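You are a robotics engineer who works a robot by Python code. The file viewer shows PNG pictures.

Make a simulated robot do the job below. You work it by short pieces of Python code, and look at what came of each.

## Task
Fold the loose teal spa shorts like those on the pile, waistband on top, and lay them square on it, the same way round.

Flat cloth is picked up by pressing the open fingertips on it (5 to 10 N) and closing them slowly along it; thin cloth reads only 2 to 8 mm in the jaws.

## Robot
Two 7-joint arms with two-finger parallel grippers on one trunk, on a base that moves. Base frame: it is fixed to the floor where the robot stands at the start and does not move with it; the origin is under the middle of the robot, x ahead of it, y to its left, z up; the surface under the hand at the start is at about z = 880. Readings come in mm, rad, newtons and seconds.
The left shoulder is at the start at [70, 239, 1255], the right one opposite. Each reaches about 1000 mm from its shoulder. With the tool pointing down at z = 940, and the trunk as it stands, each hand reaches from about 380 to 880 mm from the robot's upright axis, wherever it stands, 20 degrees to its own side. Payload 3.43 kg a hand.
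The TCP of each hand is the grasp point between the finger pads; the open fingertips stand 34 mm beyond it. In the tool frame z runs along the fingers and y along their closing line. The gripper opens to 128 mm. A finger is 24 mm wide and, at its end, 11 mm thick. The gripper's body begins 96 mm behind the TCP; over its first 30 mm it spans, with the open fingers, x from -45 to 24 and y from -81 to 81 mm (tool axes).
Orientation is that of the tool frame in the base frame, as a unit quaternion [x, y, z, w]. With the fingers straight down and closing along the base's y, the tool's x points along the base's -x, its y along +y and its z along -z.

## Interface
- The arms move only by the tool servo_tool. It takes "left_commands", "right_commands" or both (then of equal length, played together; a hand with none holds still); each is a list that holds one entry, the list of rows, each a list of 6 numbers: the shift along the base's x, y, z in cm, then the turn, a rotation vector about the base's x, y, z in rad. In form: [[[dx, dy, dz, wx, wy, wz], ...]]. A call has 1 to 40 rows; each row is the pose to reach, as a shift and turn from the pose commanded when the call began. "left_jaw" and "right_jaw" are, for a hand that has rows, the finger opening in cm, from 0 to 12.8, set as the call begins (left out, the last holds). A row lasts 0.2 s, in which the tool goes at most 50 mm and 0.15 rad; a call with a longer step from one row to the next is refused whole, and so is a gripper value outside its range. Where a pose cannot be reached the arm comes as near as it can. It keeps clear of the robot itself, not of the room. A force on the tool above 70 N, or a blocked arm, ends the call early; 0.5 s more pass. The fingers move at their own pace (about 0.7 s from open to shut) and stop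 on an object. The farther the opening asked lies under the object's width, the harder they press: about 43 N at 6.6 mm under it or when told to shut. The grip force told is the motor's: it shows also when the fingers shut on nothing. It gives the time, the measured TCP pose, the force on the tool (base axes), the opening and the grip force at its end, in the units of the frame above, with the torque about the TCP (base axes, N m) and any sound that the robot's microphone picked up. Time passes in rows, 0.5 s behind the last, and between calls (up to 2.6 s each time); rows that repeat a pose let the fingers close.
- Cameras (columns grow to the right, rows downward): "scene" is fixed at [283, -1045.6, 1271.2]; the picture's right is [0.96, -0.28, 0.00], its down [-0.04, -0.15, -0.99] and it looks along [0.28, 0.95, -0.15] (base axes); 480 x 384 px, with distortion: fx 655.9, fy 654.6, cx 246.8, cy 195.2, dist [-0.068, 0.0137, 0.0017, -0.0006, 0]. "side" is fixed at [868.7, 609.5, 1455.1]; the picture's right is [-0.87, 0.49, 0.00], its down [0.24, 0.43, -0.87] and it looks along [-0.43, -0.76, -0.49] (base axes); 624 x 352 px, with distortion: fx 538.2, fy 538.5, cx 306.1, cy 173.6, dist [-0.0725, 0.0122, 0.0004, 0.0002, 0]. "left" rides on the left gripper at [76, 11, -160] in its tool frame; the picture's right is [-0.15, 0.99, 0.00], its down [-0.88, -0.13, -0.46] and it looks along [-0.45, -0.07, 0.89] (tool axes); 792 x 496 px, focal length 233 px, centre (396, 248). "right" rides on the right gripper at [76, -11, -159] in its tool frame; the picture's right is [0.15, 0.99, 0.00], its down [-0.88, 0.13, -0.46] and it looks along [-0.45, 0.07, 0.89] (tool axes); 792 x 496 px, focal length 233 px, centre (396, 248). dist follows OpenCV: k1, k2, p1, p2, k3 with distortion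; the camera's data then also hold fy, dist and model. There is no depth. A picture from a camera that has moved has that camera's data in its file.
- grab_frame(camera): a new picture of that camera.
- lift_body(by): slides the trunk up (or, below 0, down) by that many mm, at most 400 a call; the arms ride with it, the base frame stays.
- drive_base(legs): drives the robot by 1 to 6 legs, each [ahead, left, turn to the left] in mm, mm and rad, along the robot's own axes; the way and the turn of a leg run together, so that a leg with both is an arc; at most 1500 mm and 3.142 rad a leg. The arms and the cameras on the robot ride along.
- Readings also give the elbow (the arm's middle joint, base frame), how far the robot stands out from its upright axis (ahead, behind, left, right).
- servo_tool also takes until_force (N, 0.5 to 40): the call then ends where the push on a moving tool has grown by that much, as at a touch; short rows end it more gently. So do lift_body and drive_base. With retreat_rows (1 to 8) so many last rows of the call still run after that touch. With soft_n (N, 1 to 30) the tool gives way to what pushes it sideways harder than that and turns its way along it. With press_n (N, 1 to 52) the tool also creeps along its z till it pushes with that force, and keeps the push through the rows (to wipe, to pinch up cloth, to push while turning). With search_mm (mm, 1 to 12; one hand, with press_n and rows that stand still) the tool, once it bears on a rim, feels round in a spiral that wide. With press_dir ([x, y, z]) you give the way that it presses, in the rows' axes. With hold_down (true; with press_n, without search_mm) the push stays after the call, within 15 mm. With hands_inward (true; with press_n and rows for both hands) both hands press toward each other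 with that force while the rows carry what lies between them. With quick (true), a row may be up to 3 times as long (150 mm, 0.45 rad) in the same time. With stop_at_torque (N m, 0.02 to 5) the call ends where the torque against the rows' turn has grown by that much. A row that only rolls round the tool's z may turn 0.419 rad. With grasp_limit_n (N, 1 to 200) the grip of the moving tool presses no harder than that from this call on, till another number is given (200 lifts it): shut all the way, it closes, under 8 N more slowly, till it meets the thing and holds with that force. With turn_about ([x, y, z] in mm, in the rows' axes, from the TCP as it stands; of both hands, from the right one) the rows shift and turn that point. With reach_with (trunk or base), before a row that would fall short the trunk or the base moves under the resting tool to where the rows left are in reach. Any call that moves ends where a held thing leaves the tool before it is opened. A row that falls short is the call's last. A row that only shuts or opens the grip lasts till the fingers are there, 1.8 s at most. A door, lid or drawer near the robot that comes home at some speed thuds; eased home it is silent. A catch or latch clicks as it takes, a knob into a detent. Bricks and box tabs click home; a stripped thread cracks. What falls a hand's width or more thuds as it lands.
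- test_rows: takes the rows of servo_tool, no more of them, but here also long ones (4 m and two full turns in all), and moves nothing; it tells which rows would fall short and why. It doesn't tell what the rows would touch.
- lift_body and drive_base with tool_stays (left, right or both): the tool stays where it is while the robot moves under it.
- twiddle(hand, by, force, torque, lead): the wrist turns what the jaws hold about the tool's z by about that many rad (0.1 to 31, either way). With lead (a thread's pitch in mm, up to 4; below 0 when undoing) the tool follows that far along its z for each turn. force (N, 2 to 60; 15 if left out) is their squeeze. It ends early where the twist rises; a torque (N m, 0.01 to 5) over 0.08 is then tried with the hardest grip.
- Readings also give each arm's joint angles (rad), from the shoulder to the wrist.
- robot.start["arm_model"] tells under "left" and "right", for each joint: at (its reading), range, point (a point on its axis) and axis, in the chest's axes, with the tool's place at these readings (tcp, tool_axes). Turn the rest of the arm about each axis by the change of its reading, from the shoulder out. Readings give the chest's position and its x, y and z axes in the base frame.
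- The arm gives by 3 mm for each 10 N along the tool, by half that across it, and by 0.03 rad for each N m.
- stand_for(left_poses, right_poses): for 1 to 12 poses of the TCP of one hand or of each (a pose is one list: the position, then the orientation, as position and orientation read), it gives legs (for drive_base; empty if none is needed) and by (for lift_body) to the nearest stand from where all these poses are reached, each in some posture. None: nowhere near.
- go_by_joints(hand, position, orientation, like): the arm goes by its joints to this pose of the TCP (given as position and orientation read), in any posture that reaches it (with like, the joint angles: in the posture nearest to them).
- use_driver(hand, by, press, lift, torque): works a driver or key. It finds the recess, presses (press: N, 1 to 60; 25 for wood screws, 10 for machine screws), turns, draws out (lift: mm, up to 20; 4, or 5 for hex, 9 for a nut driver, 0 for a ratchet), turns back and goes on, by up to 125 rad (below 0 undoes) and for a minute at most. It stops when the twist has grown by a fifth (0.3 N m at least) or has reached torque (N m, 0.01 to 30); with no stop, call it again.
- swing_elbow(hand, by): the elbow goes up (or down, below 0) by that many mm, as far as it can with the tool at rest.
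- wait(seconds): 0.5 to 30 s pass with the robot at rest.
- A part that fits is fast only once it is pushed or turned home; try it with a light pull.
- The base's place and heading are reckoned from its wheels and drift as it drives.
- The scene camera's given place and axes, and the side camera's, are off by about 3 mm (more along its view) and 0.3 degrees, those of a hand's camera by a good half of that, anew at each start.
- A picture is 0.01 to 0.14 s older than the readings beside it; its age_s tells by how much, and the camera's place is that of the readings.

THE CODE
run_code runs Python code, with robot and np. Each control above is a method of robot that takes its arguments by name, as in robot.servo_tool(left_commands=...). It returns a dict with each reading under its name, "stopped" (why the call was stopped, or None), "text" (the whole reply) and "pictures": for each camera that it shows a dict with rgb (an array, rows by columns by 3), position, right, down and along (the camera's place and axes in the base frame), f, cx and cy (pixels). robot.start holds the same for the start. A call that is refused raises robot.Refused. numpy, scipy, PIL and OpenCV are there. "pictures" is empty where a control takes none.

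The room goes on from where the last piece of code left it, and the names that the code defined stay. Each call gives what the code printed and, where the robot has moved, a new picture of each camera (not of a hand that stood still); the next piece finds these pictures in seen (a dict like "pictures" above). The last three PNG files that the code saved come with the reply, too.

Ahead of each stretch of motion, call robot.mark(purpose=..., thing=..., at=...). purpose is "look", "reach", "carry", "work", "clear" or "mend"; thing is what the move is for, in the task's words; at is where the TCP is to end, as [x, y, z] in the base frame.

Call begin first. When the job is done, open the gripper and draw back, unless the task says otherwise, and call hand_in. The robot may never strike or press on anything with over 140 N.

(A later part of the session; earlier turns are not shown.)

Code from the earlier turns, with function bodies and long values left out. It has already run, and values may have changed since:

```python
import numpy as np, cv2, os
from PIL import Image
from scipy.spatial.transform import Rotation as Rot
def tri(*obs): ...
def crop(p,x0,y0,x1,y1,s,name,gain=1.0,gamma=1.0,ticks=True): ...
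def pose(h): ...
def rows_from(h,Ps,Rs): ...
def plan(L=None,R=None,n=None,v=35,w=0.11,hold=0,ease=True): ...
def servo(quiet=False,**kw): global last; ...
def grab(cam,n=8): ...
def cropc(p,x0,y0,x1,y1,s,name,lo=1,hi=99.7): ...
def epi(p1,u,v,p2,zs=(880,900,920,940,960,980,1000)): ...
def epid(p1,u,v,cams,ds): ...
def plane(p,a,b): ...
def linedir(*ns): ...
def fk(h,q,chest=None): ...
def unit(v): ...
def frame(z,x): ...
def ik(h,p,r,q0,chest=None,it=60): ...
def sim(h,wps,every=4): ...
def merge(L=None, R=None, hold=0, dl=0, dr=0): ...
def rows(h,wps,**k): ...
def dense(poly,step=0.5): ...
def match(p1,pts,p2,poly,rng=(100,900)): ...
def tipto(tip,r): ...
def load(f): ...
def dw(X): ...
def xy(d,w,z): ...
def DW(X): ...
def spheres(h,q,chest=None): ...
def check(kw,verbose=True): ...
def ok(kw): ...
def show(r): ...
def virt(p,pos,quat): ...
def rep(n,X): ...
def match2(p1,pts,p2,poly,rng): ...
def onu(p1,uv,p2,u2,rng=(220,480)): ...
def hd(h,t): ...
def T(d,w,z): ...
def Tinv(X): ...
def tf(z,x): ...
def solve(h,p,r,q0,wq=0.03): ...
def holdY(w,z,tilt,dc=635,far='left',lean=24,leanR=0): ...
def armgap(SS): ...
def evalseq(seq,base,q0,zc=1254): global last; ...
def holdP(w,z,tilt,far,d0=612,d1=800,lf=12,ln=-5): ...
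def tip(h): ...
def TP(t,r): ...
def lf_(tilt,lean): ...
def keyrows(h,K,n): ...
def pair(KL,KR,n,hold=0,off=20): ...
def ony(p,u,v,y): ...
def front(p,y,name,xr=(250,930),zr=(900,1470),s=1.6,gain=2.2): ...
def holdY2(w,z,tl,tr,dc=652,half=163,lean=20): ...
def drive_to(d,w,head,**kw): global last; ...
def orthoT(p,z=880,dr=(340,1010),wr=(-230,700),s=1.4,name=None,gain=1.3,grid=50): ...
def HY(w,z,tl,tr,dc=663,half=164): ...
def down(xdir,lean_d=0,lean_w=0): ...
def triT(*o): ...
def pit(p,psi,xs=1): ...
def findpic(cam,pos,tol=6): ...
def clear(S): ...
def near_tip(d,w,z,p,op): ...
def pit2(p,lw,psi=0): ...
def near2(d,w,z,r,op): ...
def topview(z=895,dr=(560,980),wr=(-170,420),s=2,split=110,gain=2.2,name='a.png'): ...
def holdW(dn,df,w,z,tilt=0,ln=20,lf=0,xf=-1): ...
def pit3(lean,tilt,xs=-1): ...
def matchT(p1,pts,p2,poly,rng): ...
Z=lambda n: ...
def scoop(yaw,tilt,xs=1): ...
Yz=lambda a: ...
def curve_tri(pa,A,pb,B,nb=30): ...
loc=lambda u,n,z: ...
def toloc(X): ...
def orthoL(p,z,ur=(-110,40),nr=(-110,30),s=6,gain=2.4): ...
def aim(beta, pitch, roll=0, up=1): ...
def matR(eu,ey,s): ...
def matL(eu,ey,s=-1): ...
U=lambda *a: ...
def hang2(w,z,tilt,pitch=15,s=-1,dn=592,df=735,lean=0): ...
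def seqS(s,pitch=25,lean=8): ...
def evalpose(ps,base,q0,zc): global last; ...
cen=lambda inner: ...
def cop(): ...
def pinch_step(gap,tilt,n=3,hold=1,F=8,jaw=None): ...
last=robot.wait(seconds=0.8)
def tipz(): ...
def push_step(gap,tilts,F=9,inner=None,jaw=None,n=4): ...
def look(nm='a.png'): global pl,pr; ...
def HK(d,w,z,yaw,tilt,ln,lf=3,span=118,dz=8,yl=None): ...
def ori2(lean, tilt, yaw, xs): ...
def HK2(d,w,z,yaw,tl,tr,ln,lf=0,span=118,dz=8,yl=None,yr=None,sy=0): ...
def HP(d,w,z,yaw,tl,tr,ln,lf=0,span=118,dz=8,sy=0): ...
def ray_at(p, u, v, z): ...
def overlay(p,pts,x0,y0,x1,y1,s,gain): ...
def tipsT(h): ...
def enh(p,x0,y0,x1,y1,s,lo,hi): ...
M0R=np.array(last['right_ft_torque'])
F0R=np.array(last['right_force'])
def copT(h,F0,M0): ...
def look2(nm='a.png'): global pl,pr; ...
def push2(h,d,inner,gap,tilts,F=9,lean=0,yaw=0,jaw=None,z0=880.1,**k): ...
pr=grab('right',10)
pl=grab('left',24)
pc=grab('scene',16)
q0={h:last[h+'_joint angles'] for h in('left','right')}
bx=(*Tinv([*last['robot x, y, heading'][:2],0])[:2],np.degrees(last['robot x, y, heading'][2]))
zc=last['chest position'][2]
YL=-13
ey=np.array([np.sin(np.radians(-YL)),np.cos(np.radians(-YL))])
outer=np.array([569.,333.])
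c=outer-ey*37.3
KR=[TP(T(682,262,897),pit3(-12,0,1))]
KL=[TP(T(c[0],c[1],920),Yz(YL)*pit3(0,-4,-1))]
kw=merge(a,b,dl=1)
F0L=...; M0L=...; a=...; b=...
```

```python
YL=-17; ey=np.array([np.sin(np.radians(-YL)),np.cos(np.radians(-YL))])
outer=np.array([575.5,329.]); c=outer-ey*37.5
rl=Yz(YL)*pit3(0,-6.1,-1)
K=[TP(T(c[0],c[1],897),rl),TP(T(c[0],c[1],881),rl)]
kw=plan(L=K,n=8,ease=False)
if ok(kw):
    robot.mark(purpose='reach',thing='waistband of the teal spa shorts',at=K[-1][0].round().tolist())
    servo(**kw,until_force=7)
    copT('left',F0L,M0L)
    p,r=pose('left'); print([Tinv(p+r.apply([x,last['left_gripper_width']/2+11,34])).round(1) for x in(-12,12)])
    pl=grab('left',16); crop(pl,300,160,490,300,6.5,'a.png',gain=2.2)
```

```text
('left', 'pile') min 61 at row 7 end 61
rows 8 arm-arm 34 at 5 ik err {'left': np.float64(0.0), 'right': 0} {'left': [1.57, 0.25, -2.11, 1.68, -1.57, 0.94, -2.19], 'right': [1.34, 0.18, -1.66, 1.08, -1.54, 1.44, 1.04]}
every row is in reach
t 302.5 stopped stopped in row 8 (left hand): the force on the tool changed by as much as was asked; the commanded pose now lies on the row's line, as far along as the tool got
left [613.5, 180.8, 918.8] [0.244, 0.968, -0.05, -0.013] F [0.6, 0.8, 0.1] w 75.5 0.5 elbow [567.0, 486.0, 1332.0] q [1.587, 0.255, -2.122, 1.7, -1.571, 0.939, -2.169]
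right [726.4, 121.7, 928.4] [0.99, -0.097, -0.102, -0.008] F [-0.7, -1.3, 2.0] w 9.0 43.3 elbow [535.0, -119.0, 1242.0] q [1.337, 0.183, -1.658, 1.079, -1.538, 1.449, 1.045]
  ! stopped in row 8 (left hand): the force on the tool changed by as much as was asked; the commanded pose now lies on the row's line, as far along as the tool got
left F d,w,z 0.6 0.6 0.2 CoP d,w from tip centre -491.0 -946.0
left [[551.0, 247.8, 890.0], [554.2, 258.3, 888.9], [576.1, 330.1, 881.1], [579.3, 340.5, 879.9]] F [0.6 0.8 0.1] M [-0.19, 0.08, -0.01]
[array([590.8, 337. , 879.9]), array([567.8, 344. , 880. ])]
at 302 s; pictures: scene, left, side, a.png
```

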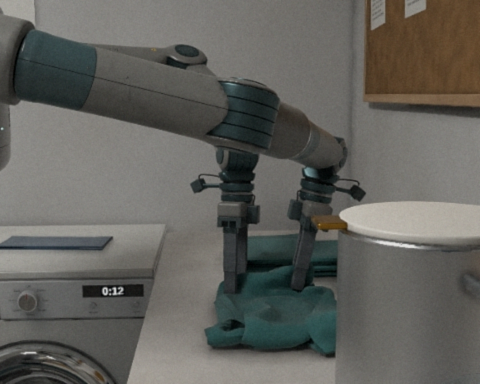

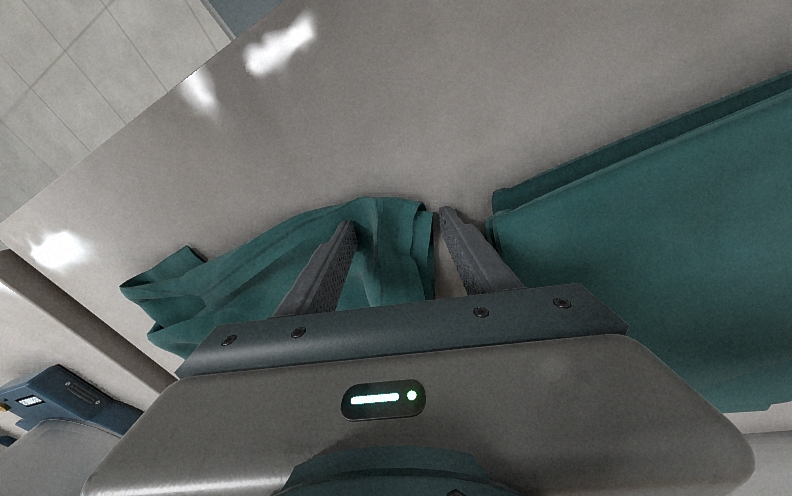

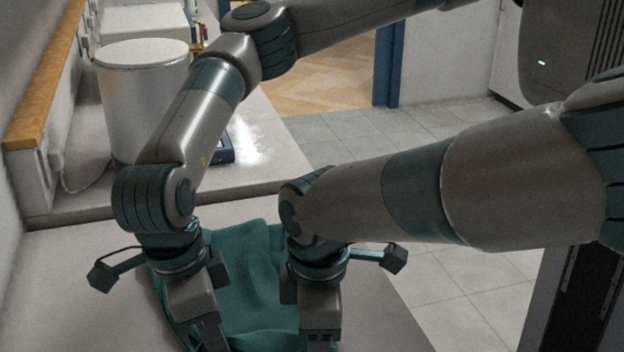

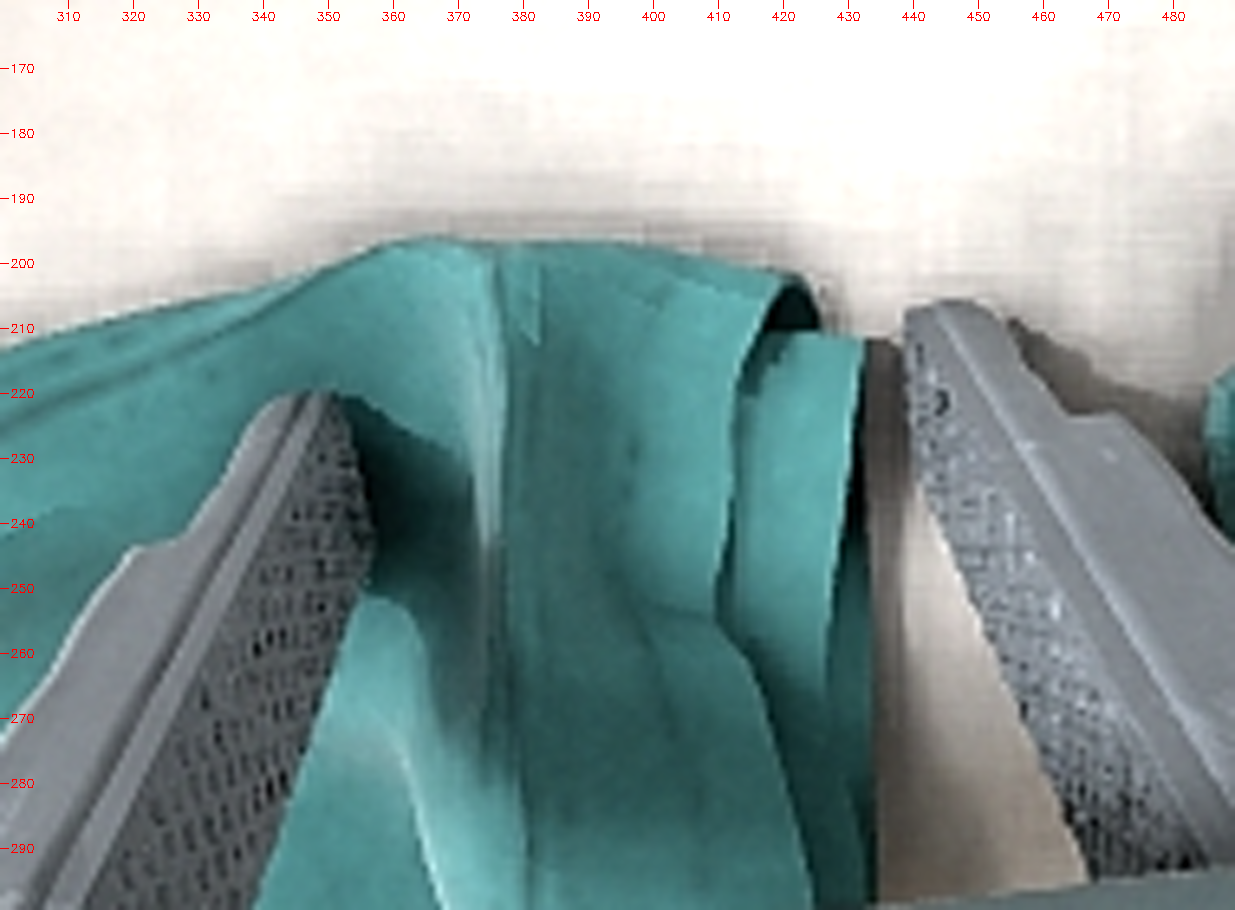

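```python
def push3(h,inner,yaw,gap,tilts,F=9,jaw=None,z0=879.9,rep=2):
    xs=1 if h=='right' else -1; rr=[]; e=np.array([np.sin(np.radians(-yaw)),np.cos(np.radians(-yaw))])
    for t in tilts:
        a=np.radians(t); r=Yz(yaw)*pit3(0,-t,xs); c=np.array(inner)+e*gap/2*np.cos(a)
        wp=TP(T(c[0],c[1],z0+(gap/2+11)*np.sin(a)),r)
        rr+=rows_from(h,np.array([wp[0]]),Rot.concatenate([wp[1]]))*rep
    servo(**{h+'_commands':[rr],h+'_jaw':gap/10 if jaw is None else jaw},press_n=F,quiet=True); print(last['time_s'],last['stopped'],last[h+'_gripper_width'],last[h+'_gripper_force'])
    copT(h,*((F0R,M0R) if h=='right' else (F0L,M0L)))
robot.mark(purpose='reach',thing='waistband of the teal spa shorts',at=T(556,263,920).round().tolist())
inn=(554.2,258.3)
push3('left',inn,YL,60,[4.6])
pl=grab('left',10); a=crop(pl,310,170,480,295,6,None,gain=2.3)
push3('left',inn,YL,45,[6.0])
pl=grab('left',10); b=crop(pl,310,170,480,295,6,None,gain=2.3)
Image.fromarray(np.vstack([a,b])).save('a.png')
```

```text
303.6 None 59.2 0.0
left F d,w,z -0.9 -2.0 6.7 CoP d,w from tip centre -4.0 16.0
left [[550.2, 245.2, 886.8], [553.4, 255.7, 885.9], [570.5, 312.1, 880.8], [573.6, 322.6, 879.8]] F [-1.4 -1.5  6.6] M [-0.01, 0.03, 0.01]
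304.3 None 43.4 2.6
left F d,w,z 1.6 3.9 7.6 CoP d,w from tip centre -8.0 17.0
left [[552.2, 253.1, 885.9], [555.4, 263.6, 884.8], [568.3, 304.8, 880.8], [571.6, 315.3, 879.8]] F [2.2 3.8 7.5] M [0.2, -0.06, -0.01]
at 305 s; pictures: scene, left, side, a.png
```

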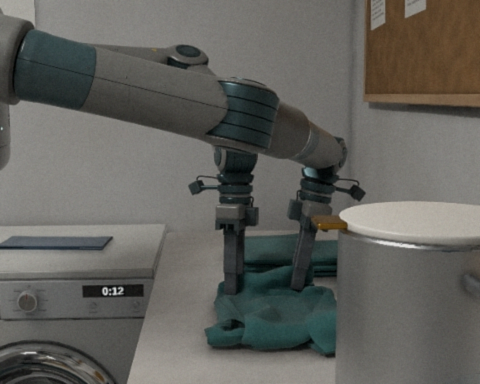

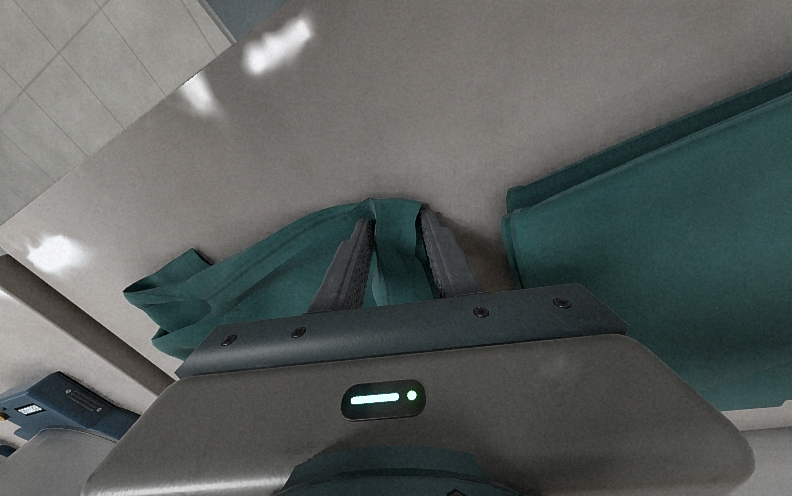

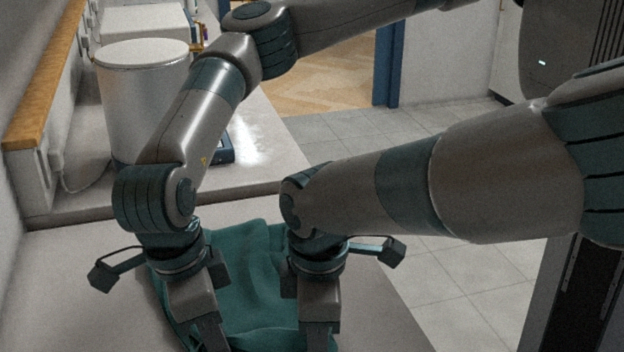

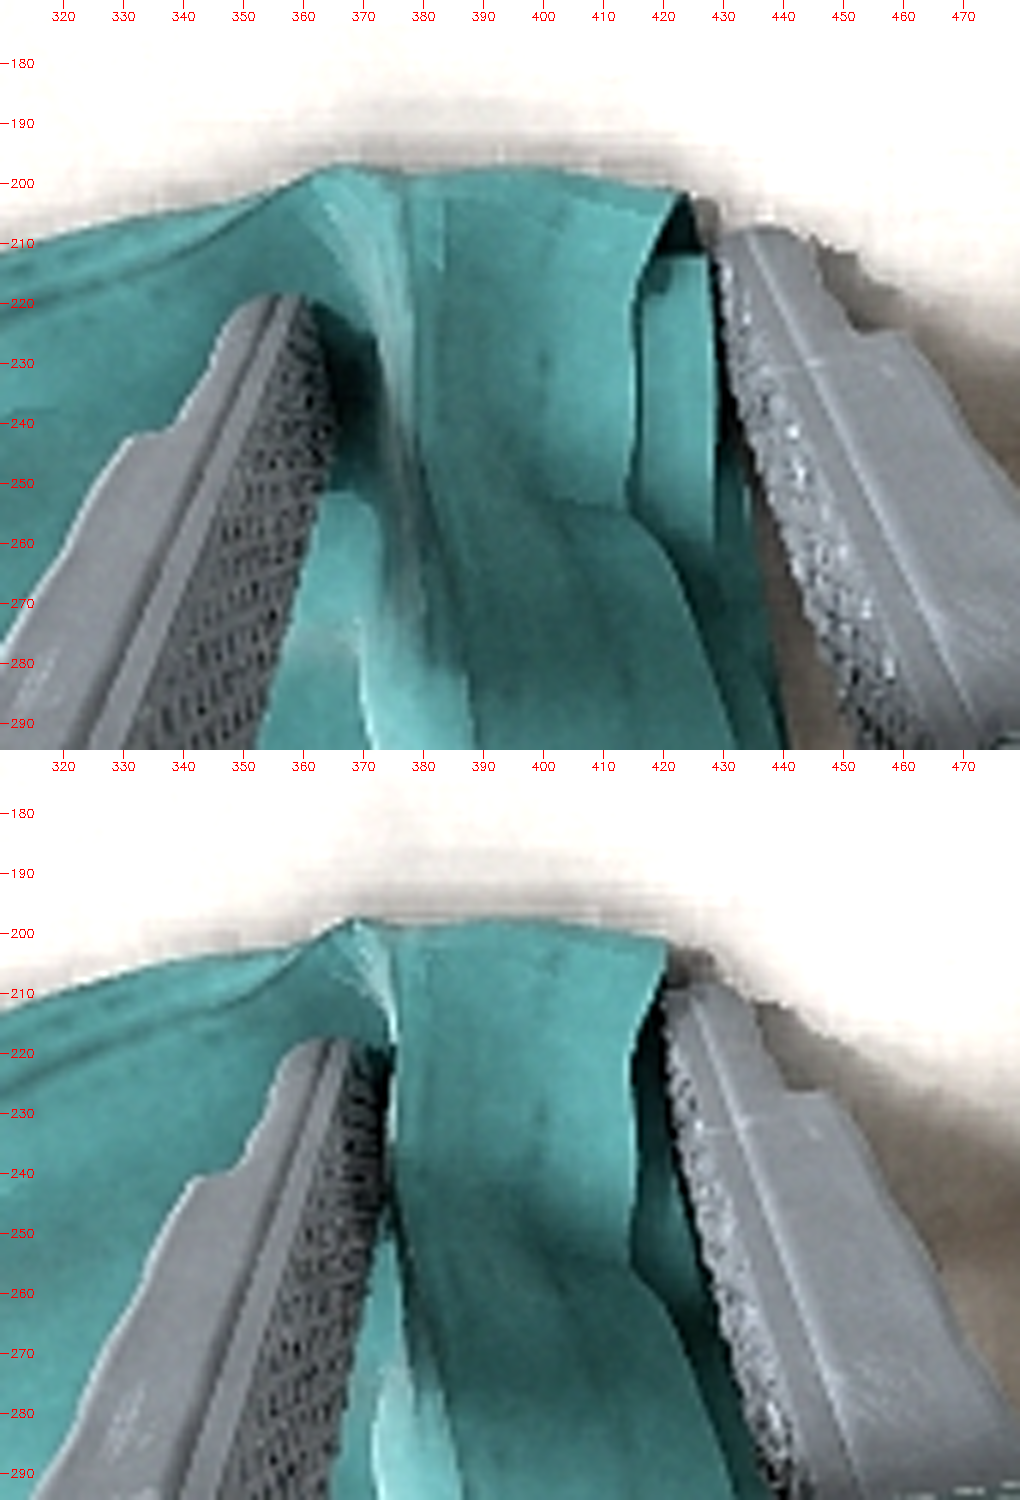

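```python
inn=(554.6,260.5)
push3('left',inn,YL,31,[8.0])
pl=grab('left',10); a=crop(pl,320,175,470,295,6,None,gain=2.4)
push3('left',inn,YL,19,[11.5])
pl=grab('left',10); b=crop(pl,320,175,470,295,6,None,gain=2.4)
push3('left',inn,YL,9,[12.5,12.5],F=8,jaw=0)
pl=grab('left',10); c_=crop(pl,320,175,470,295,6,None,gain=2.4)
Image.fromarray(np.vstack([a,b,c_])).save('a.png')
tipsT('right')
```

```text
305.8 stopped in row 2 (left hand): the held thing left the tool; the commanded pose is now the measured one 30.3 1.7
left F d,w,z 0.5 1.0 0.8 CoP d,w from tip centre -99.0 -156.0
left [[551.8, 249.9, 887.4], [555.0, 260.3, 885.9], [563.9, 289.0, 881.9], [567.1, 299.4, 880.4]] F [0.6 1.2 0.7] M [-0.12, 0.05, -0.02]
307.0 stopped in row 2 (left hand): the held thing left the tool; the commanded pose is now the measured one 18.0 3.4
left F d,w,z 0.8 1.1 1.7 CoP d,w from tip centre 13.0 -57.0
left [[553.5, 251.6, 888.3], [556.7, 261.9, 886.1], [561.8, 278.8, 882.6], [565.0, 289.1, 880.4]] F [0.9 1.2 1.6] M [-0.12, -0.06, 0.03]
308.0 None 9.7 43.0
left F d,w,z 3.9 2.2 6.7 CoP d,w from tip centre -17.0 -24.0
left [[552.5, 250.3, 887.9], [555.6, 260.6, 885.6], [558.4, 269.7, 883.5], [561.5, 279.9, 881.2]] F [4.2 1.7 6.6] M [-0.17, -0.01, 0.05]
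right [[680.7, 276.3, 895.6], [680.7, 265.3, 895.7], [680.7, 256.5, 895.8], [680.7, 245.5, 895.8]] F [-2.2  0.6  1.5] M [-0.16, -0.01, -0.02]
at 308 s; pictures: scene, left, side
```

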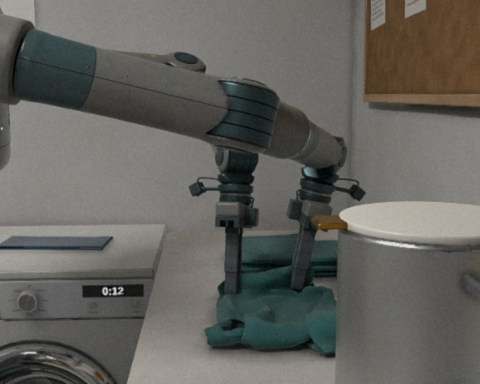

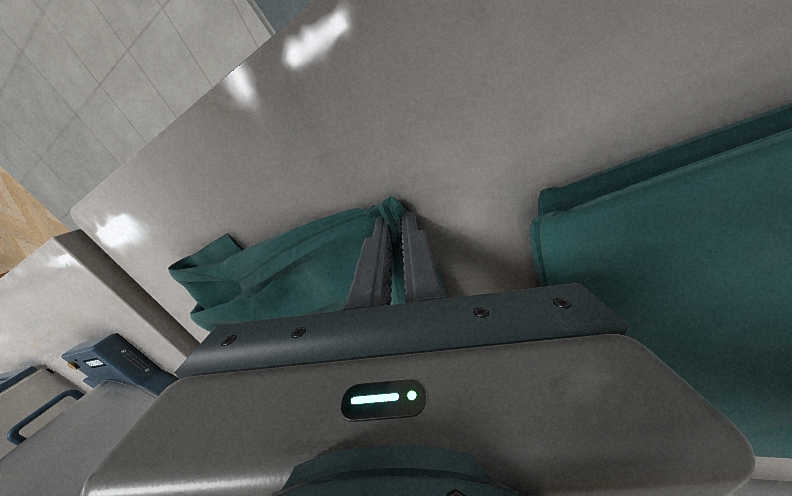

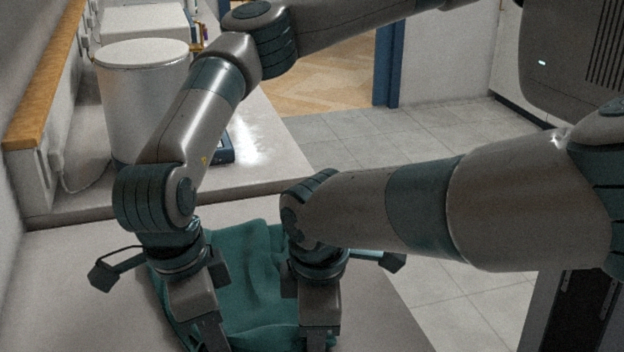

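```python
Image.fromarray(np.hstack([a[:,150:750],b[:,150:750],c_[:,150:750]])).save('a.png')
q0={h:last[h+'_joint angles'] for h in('left','right')}
def HH(d,w,z,yaw,tl,ll,lr,span=123,dz=0,tr=None,yl=0,yr=0):
    a=np.radians(yaw); tr=tl if tr is None else tr
    return {'left':(T(d,w,z),Yz(yaw+yl)*pit3(ll,tl,-1)),'right':(T(d+span*np.cos(a),w+span*np.sin(a),z+dz),Yz(yaw+yr)*pit3(lr,tr,1))}
for ll,lr in((2,-11),(8,-6),(14,0)):
    print('--- leans',ll,lr)
    seq=[('low',HH(558,250,950,0,0,ll,lr),1343),('mid',HH(558,200,1120,0,5,ll,lr,dz=-8),1400),('hang',HH(558,170,1310,0,10,ll,lr,dz=-12),1455),('hang2',HH(558,260,1345,0,10,ll,lr,dz=-12),1455)]
    evalseq(seq,bx,q0)
    seq=[('over',HH(600,560,1345,0,10,ll,lr,dz=-12),1455),('touch',HH(600,540,1300,0,10,ll,lr,dz=-6),1455),('turn',HH(602,385,1130,0,5,ll,lr),1400),('back',HH(602,480,1060,0,5,ll,lr),1343),('end',HH(600,570,940,0,0,ll,lr),1343),('end2',HH(600,625,940,0,0,ll,lr),1343)]
    evalseq(seq,(59,199,18.56),q0)
```

```text
--- leans 2 -11
low: l q[1.7, 0.1, -2.1, 1.8, -1.6, 1.1, -1.7] e0/0.00 pile146 | r q[1.4, 0.2, -1.6, 1.2, -1.5, 1.5, 1.1] e0/0.00 pile145 | arms 42 hands 48
mid: l q[1.9, 0.0, -2.0, 1.7, -1.4, 1.3, -1.7] e0/0.00 pile331 | r q[1.5, 0.4, -1.5, 1.4, -1.4, 1.6, 1.1] e0/0.00 cupboard130 | arms 42 hands 48
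hang: l q[2.0, -0.1, -1.8, 1.5, -1.2, 1.5, -1.8] e0/0.00 cupboard340 | r q[1.7, 0.5, -1.4, 1.4, -1.3, 1.7, 1.1] e0/0.00 cupboard105 | arms 40 hands 49
hang2: l q[2.1, 0.1, -1.8, 1.7, -1.2, 1.5, -1.9] e0/0.00 board348 | r q[1.7, 0.3, -1.4, 1.2, -1.2, 1.7, 1.1] e0/0.00 board138 | arms 44 hands 49
over: l q[2.1, 0.2, -1.9, 1.5, -1.2, 1.5, -2.5] e0/0.00 board306 | r q[1.7, 0.1, -1.4, 0.7, -1.3, 1.7, 1.2] e0/0.00 board96 | arms 50 hands 49
touch: l q[2.0, 0.2, -1.9, 1.5, -1.3, 1.4, -2.4] e0/0.00 board306 | r q[1.7, 0.2, -1.5, 0.9, -1.3, 1.6, 1.2] e0/0.00 board96 | arms 52 hands 48
turn: l q[1.8, -0.0, -1.9, 1.5, -1.3, 1.3, -2.2] e0/0.00 board304 | r q[1.5, 0.6, -1.5, 1.4, -1.4, 1.6, 1.3] e0/0.00 board94 | arms 56 hands 48
back: l q[1.8, 0.1, -2.0, 1.6, -1.4, 1.2, -2.3] e0/0.00 pile241 | r q[1.5, 0.3, -1.5, 1.1, -1.4, 1.5, 1.3] e0/0.00 board94 | arms 54 hands 48
end: l q[1.6, 0.3, -2.1, 1.5, -1.5, 1.1, -2.5] e0/0.00 pile126 | r q[1.4, -0.2, -1.6, 0.2, -1.5, 1.5, 0.9] e5/0.01 wall121 | arms 21 hands 42
end2: l q[1.6, 0.3, -2.1, 1.4, -1.4, 1.1, -2.6] e0/0.00 pile126 | r q[1.4, -0.2, -1.6, 0.2, -1.5, 1.4, 0.9] e29/0.08 pile128 | arms 22 hands 20
--- leans 8 -6
low: l q[1.7, 0.1, -2.1, 1.8, -1.7, 1.1, -1.5] e0/0.00 pile147 | r q[1.4, 0.3, -1.7, 1.3, -1.6, 1.5, 1.2] e0/0.00 pile146 | arms 54 hands 53
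mid: l q[1.8, 0.0, -1.9, 1.8, -1.5, 1.3, -1.6] e0/0.00 pile331 | r q[1.5, 0.4, -1.6, 1.5, -1.5, 1.5, 1.2] e0/0.00 cupboard121 | arms 53 hands 53
hang: l q[2.0, -0.1, -1.8, 1.6, -1.3, 1.5, -1.7] e0/0.00 cupboard344 | r q[1.7, 0.5, -1.5, 1.5, -1.3, 1.6, 1.1] e0/0.00 cupboard99 | arms 50 hands 53
hang2: l q[2.1, 0.2, -1.8, 1.8, -1.3, 1.5, -1.8] e0/0.00 board377 | r q[1.7, 0.3, -1.4, 1.3, -1.3, 1.7, 1.2] e0/0.00 board154 | arms 55 hands 53
over: l q[2.1, 0.3, -1.9, 1.6, -1.3, 1.4, -2.4] e0/0.00 board335 | r q[1.7, 0.1, -1.5, 0.9, -1.4, 1.6, 1.3] e0/0.00 board112 | arms 59 hands 53
touch: l q[2.0, 0.2, -1.9, 1.6, -1.4, 1.3, -2.4] e0/0.00 board335 | r q[1.7, 0.2, -1.5, 1.0, -1.4, 1.6, 1.3] e0/0.00 board112 | arms 60 hands 53
turn: l q[1.9, -0.0, -1.9, 1.7, -1.5, 1.2, -2.0] e0/0.00 pile313 | r q[1.6, 0.6, -1.6, 1.5, -1.5, 1.5, 1.4] e0/0.00 board110 | arms 64 hands 53
back: l q[1.8, 0.2, -2.0, 1.7, -1.5, 1.2, -2.2] e0/0.00 pile241 | r q[1.5, 0.3, -1.6, 1.2, -1.5, 1.5, 1.4] e0/0.00 board110 | arms 62 hands 53
end: l q[1.6, 0.3, -2.1, 1.6, -1.6, 1.0, -2.4] e0/0.00 pile126 | r q[1.4, -0.1, -1.6, 0.5, -1.5, 1.4, 1.1] e0/0.00 pile126 | arms 45 hands 53
end2: l q[1.6, 0.4, -2.1, 1.5, -1.5, 1.0, -2.5] e0/0.00 pile126 | r q[1.4, -0.3, -1.6, 0.2, -1.5, 1.4, 1.0] e20/0.05 pile128 | arms 31 hands 34
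--- leans 14 0
low: l q[1.6, 0.2, -2.0, 1.9, -1.9, 1.2, -1.4] e0/0.00 pile147 | r q[1.4, 0.3, -1.7, 1.4, -1.7, 1.4, 1.3] e0/0.00 pile145 | arms 58 hands 52
mid: l q[1.8, 0.0, -1.9, 1.9, -1.7, 1.3, -1.5] e0/0.00 pile330 | r q[1.5, 0.5, -1.6, 1.6, -1.6, 1.5, 1.3] e0/0.00 cupboard113 | arms 57 hands 52
hang: l q[2.0, -0.0, -1.7, 1.7, -1.4, 1.5, -1.6] e0/0.00 cupboard349 | r q[1.7, 0.6, -1.5, 1.6, -1.4, 1.6, 1.2] e0/0.00 cupboard94 | arms 55 hands 52
hang2: l q[2.0, 0.2, -1.7, 1.9, -1.4, 1.6, -1.7] e0/0.00 board395 | r q[1.7, 0.4, -1.4, 1.5, -1.4, 1.6, 1.3] e0/0.00 cupboard145 | arms 58 hands 52
over: l q[2.1, 0.3, -1.9, 1.7, -1.4, 1.3, -2.4] e0/0.00 board353 | r q[1.7, 0.2, -1.5, 1.0, -1.4, 1.6, 1.4] e0/0.00 board132 | arms 63 hands 52
touch: l q[2.0, 0.3, -1.9, 1.7, -1.4, 1.2, -2.3] e0/0.00 board353 | r q[1.7, 0.3, -1.5, 1.1, -1.5, 1.5, 1.4] e0/0.00 board132 | arms 64 hands 52
turn: l q[1.9, 0.0, -2.0, 1.8, -1.6, 1.1, -1.9] e0/0.00 pile311 | r q[1.6, 0.6, -1.6, 1.6, -1.6, 1.5, 1.5] e0/0.00 board130 | arms 65 hands 52
back: l q[1.9, 0.2, -2.0, 1.8, -1.6, 1.1, -2.1] e0/0.00 pile239 | r q[1.6, 0.4, -1.6, 1.3, -1.6, 1.5, 1.5] e0/0.00 board130 | arms 65 hands 52
end: l q[1.7, 0.3, -2.1, 1.7, -1.7, 0.9, -2.3] e0/0.00 pile124 | r q[1.4, -0.0, -1.7, 0.7, -1.6, 1.4, 1.3] e0/0.00 pile126 | arms 57 hands 52
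end2: l q[1.7, 0.4, -2.1, 1.6, -1.7, 0.9, -2.4] e0/0.00 pile124 | r q[1.4, -0.3, -1.6, 0.2, -1.6, 1.4, 1.0] e9/0.02 pile126 | arms 35 hands 44
at 308 s; pictures: a.png
```

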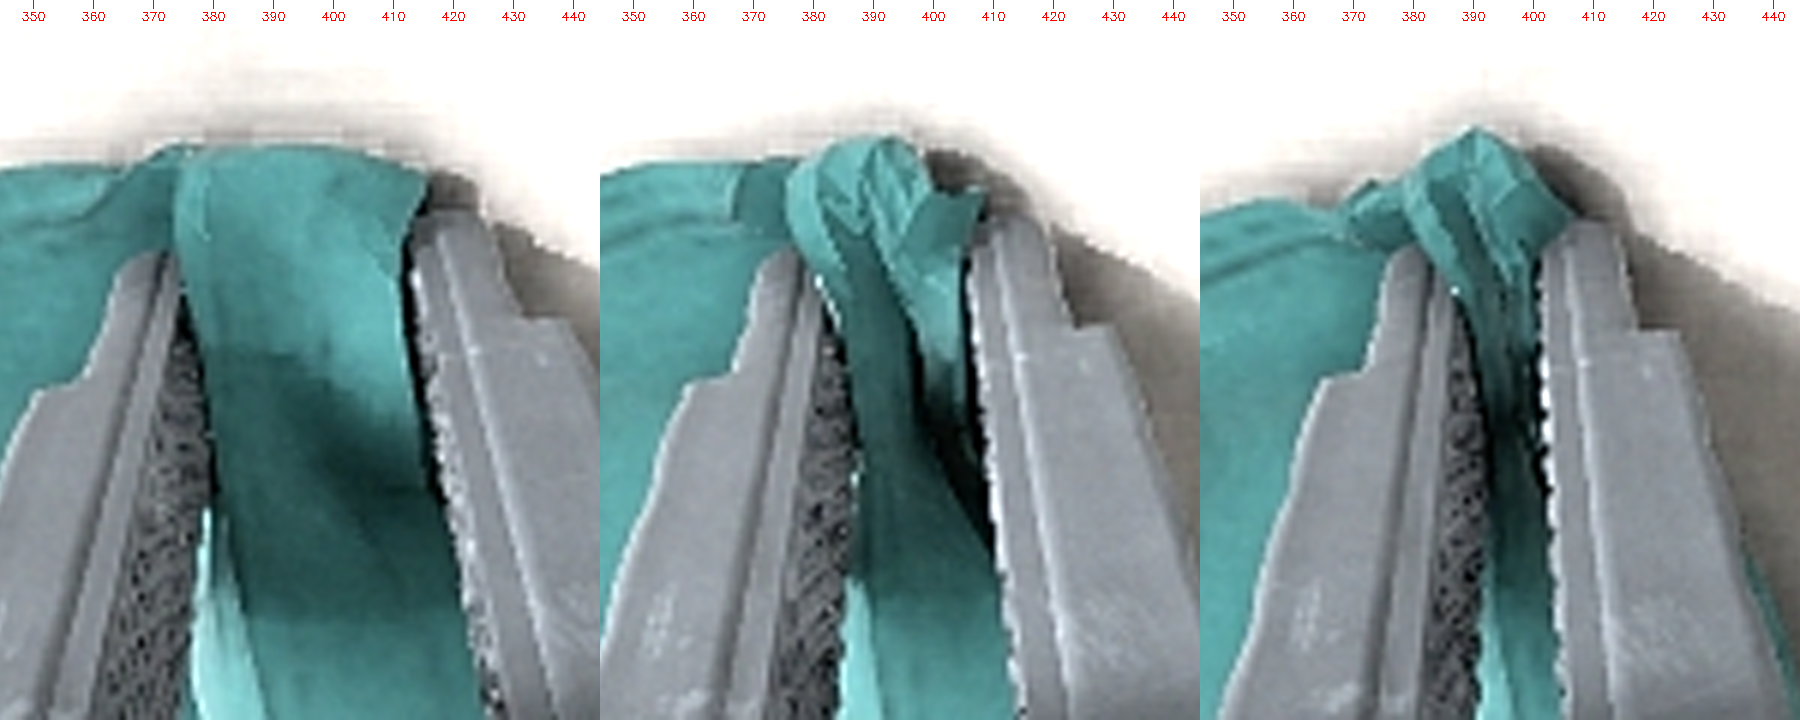

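```python
def HHK(*a,**k):
    p=HH(*a,**k); return TP(*p['left']),TP(*p['right'])
pl_,rl_=pose('left'); pr_,rr_=pose('right'); print('now',np.linalg.norm(pl_+rl_.apply([0,0,20])-pr_-rr_.apply([0,0,20])))
ks=[HHK(558,250,935,0,0,3,-10,span=121,dz=2,yl=-8),HHK(558,205,1050,0,5,4,-9,span=121,dz=-6),HHK(558,165,1200,0,10,4,-9,span=120,dz=-13)]
kw=pair([k[0] for k in ks],[k[1] for k in ks],16)
if ok(kw):
    robot.mark(purpose='carry',thing='teal spa shorts',at=(ks[-1][0][0]+[0,0,110]).round().tolist())
    servo(**kw)
    if last['stopped'] is None:
        S=spheres('right',np.array(last['right_joint angles'])); S2=[(s[0]+np.array([0,0,110]),s[1]) for s in S]; print({k:round(v) for k,v in clear(S2).items()},last['trunk travel left (down, up)'])
        pc=grab('scene',10); ps=grab('side',10)
        crop(pc,150,60,400,384,4,'a.png',gain=1.8); crop(ps,100,0,450,352,3.5,'b.png',gain=1.7)
```

```text
now 126.50662171394353
grip distance [126. 126. 125. 124. 124. 124. 124. 124.]
max step 3.12 0.055 total turn 0.49
max step 3.0 0.02 total turn 0.19
('left', 'pile') min 64 at row 0 end 425
rows 16 arm-arm 39 at 0 ik err {'left': np.float64(0.0), 'right': np.float64(0.0)} {'left': [2.06, -0.08, -1.82, 1.56, -1.17, 1.48, -1.77], 'right': [1.67, 0.54, -1.45, 1.46, -1.28, 1.67, 1.11]}
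every row is in reach
t 312.6 stopped None
left [574.5, 46.6, 1230.7] [0.1, 0.991, 0.083, 0.037] F [0.6, -0.1, -2.4] w 9.4 41.3 elbow [517.0, 341.0, 1535.0] q [2.059, -0.08, -1.813, 1.574, -1.162, 1.475, -1.756]
right [702.0, 22.0, 1220.1] [0.989, -0.092, -0.069, -0.092] F [0.0, 0.8, 0.1] w 8.7 42.7 elbow [495.0, -263.0, 1387.0] q [1.676, 0.539, -1.44, 1.48, -1.285, 1.674, 1.131]
{'cupboard': 96, 'wall': 172, 'board': 152, 'counter': 507, 'ledge': 464, 'lwall': 924, 'washer': 764, 'table': 520, 'pile': 519, 'panel': 483, 'tab': 316, 'urn': 309} [-824.0, 116.0]
at 313 s; pictures: scene, right, left, side, a.png, b.png
```

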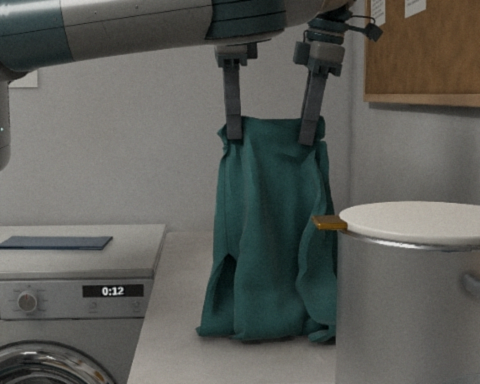

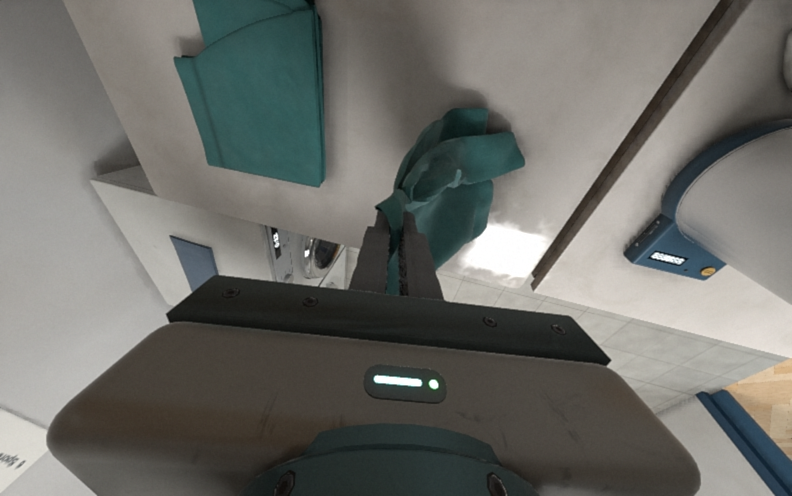

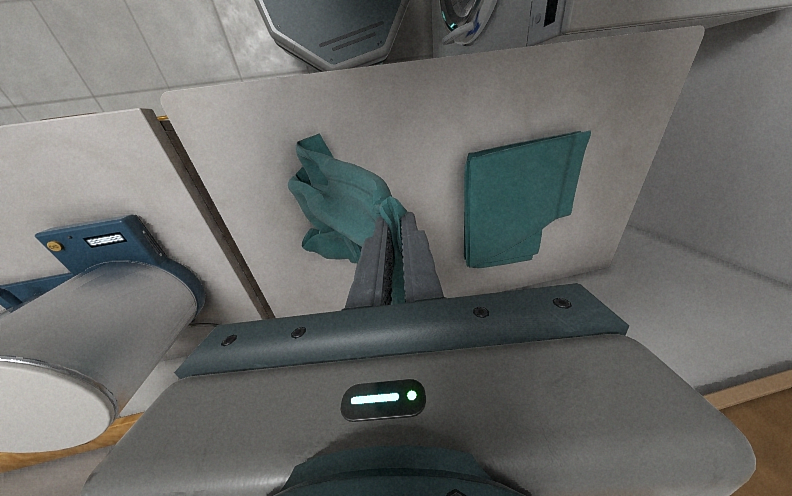

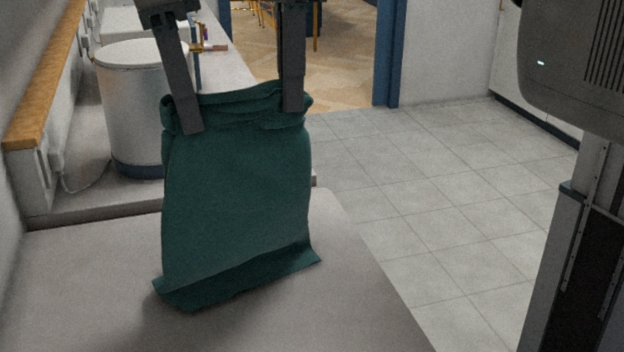

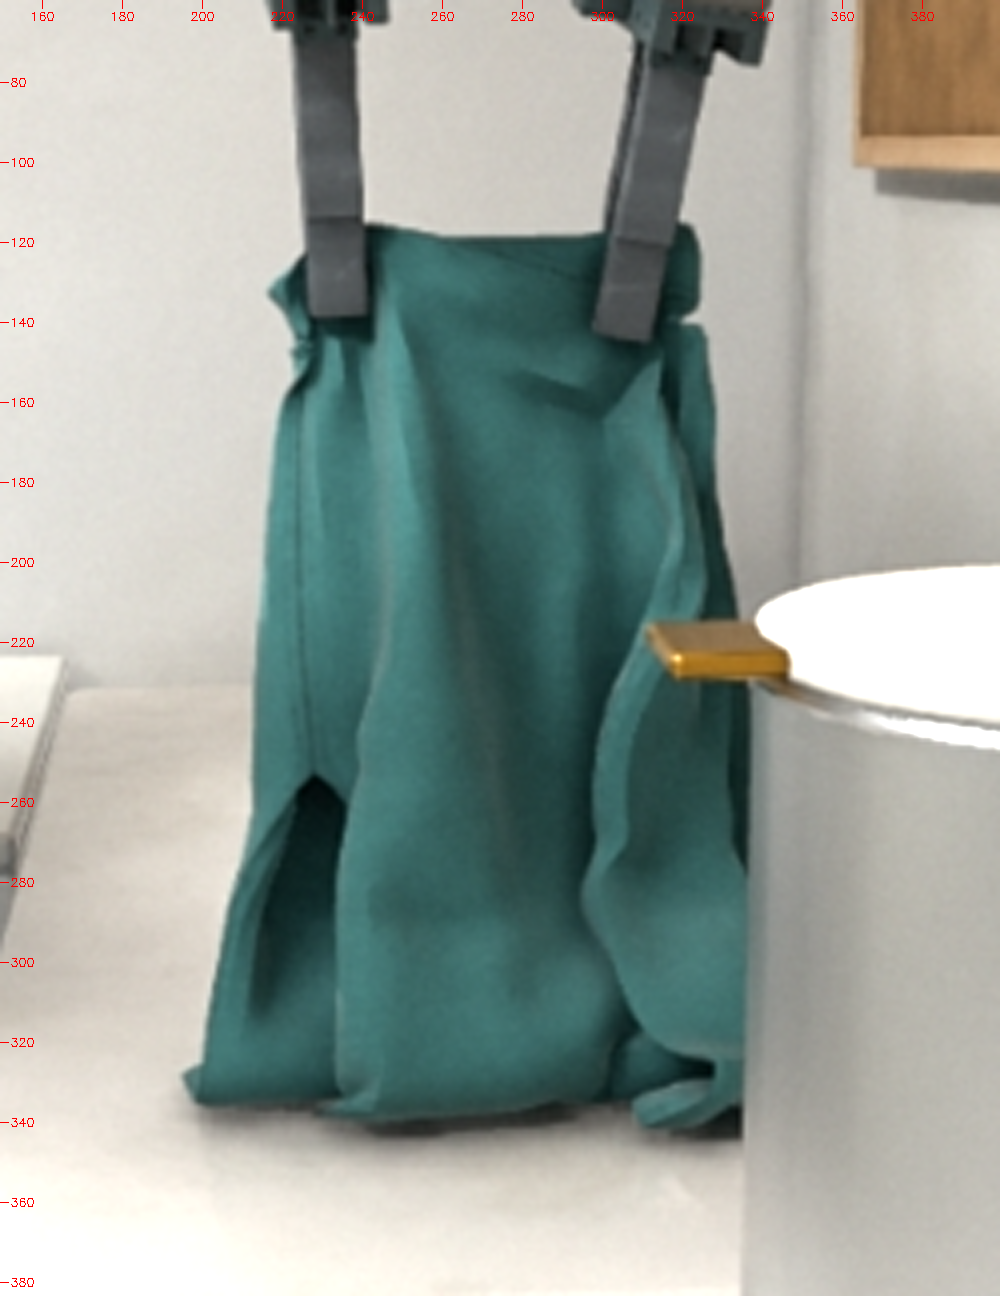

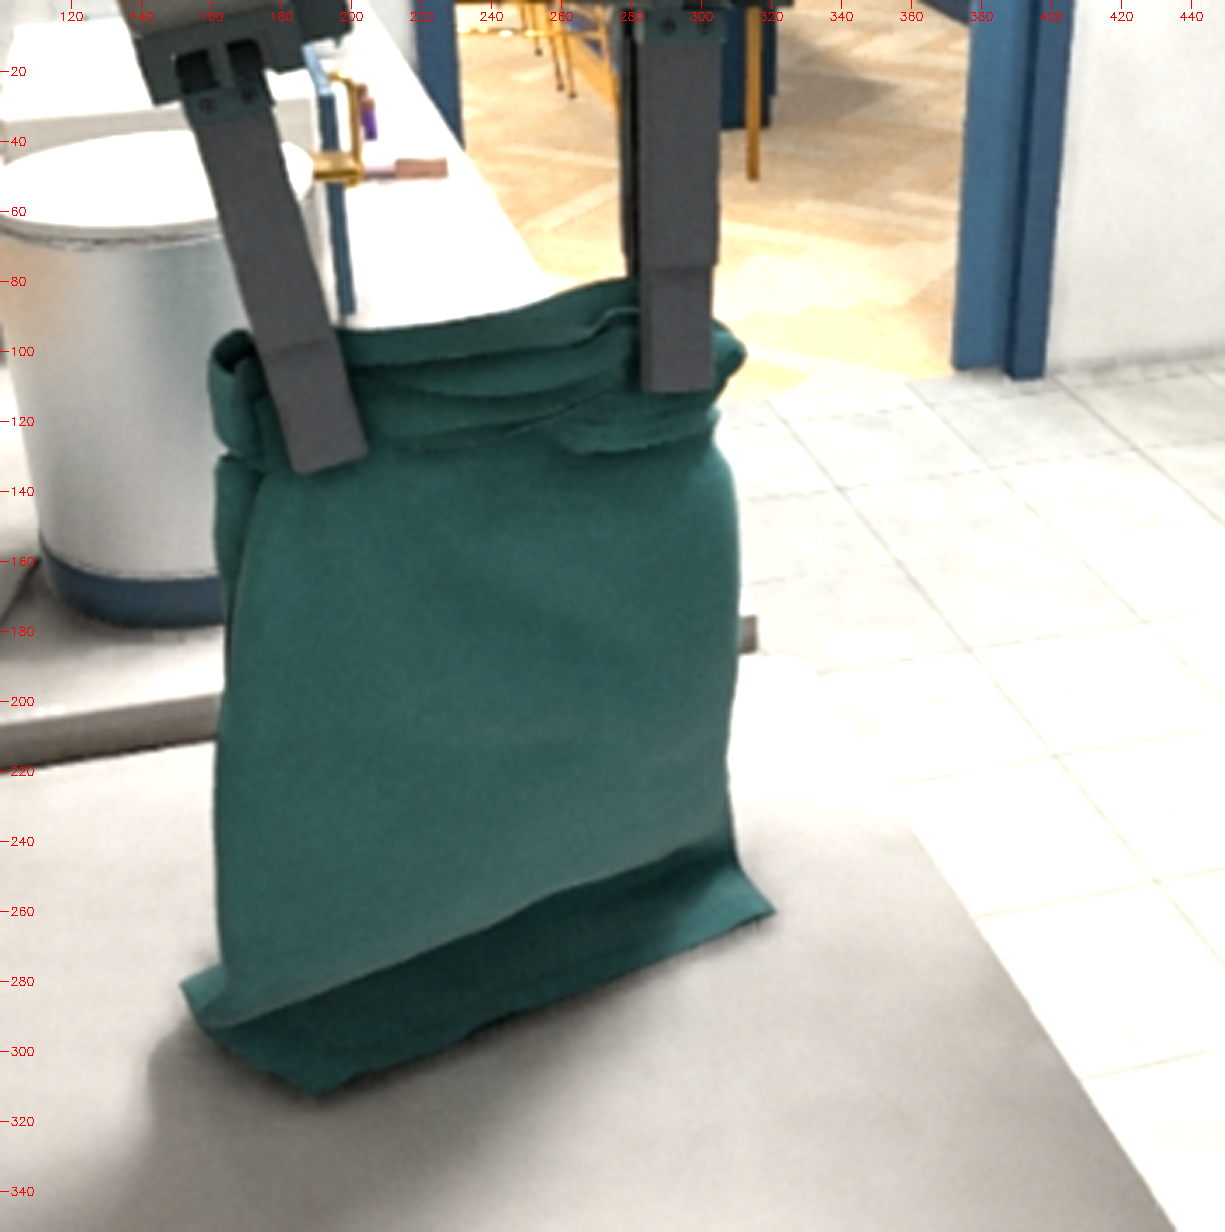

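```python
last=robot.lift_body(by=112); show(last); print(Tinv(tip('left')),Tinv(tip('right')))
def looks():
    global pc,ps,pl,pr
    pc=grab('scene',12); ps=grab('side',12); pl=grab('left',12); pr=grab('right',12)
looks()
a=crop(pc,170,30,370,360,3.6,None,gain=1.9); b=crop(ps,120,0,360,330,3.6,None,gain=1.9)
Image.fromarray(np.hstack([a,b])).save('a.png')
Image.fromarray(np.hstack([crop(pl,300,120,460,310,4.5,None,gain=2.0),crop(pr,340,100,500,290,4.5,None,gain=2.0)])).save('b.png')
```

```text
t 314.8 stopped None
left [575.2, 46.4, 1341.2] [0.1, 0.991, 0.083, 0.037] F [0.6, 0.0, -1.9] w 9.4 42.4 elbow [518.0, 341.0, 1647.0] q [2.058, -0.08, -1.817, 1.578, -1.164, 1.471, -1.754]
right [702.2, 21.9, 1330.9] [0.989, -0.092, -0.069, -0.093] F [-0.9, 0.0, -1.1] w 8.7 43.1 elbow [495.0, -264.0, 1500.0] q [1.677, 0.539, -1.447, 1.484, -1.283, 1.667, 1.133]
[ 556.90880271  164.04397486 1307.7613537 ] [ 679.00634767  164.83009688 1297.81188456]
at 317 s; pictures: scene, right, left, side, a.png, b.png
```

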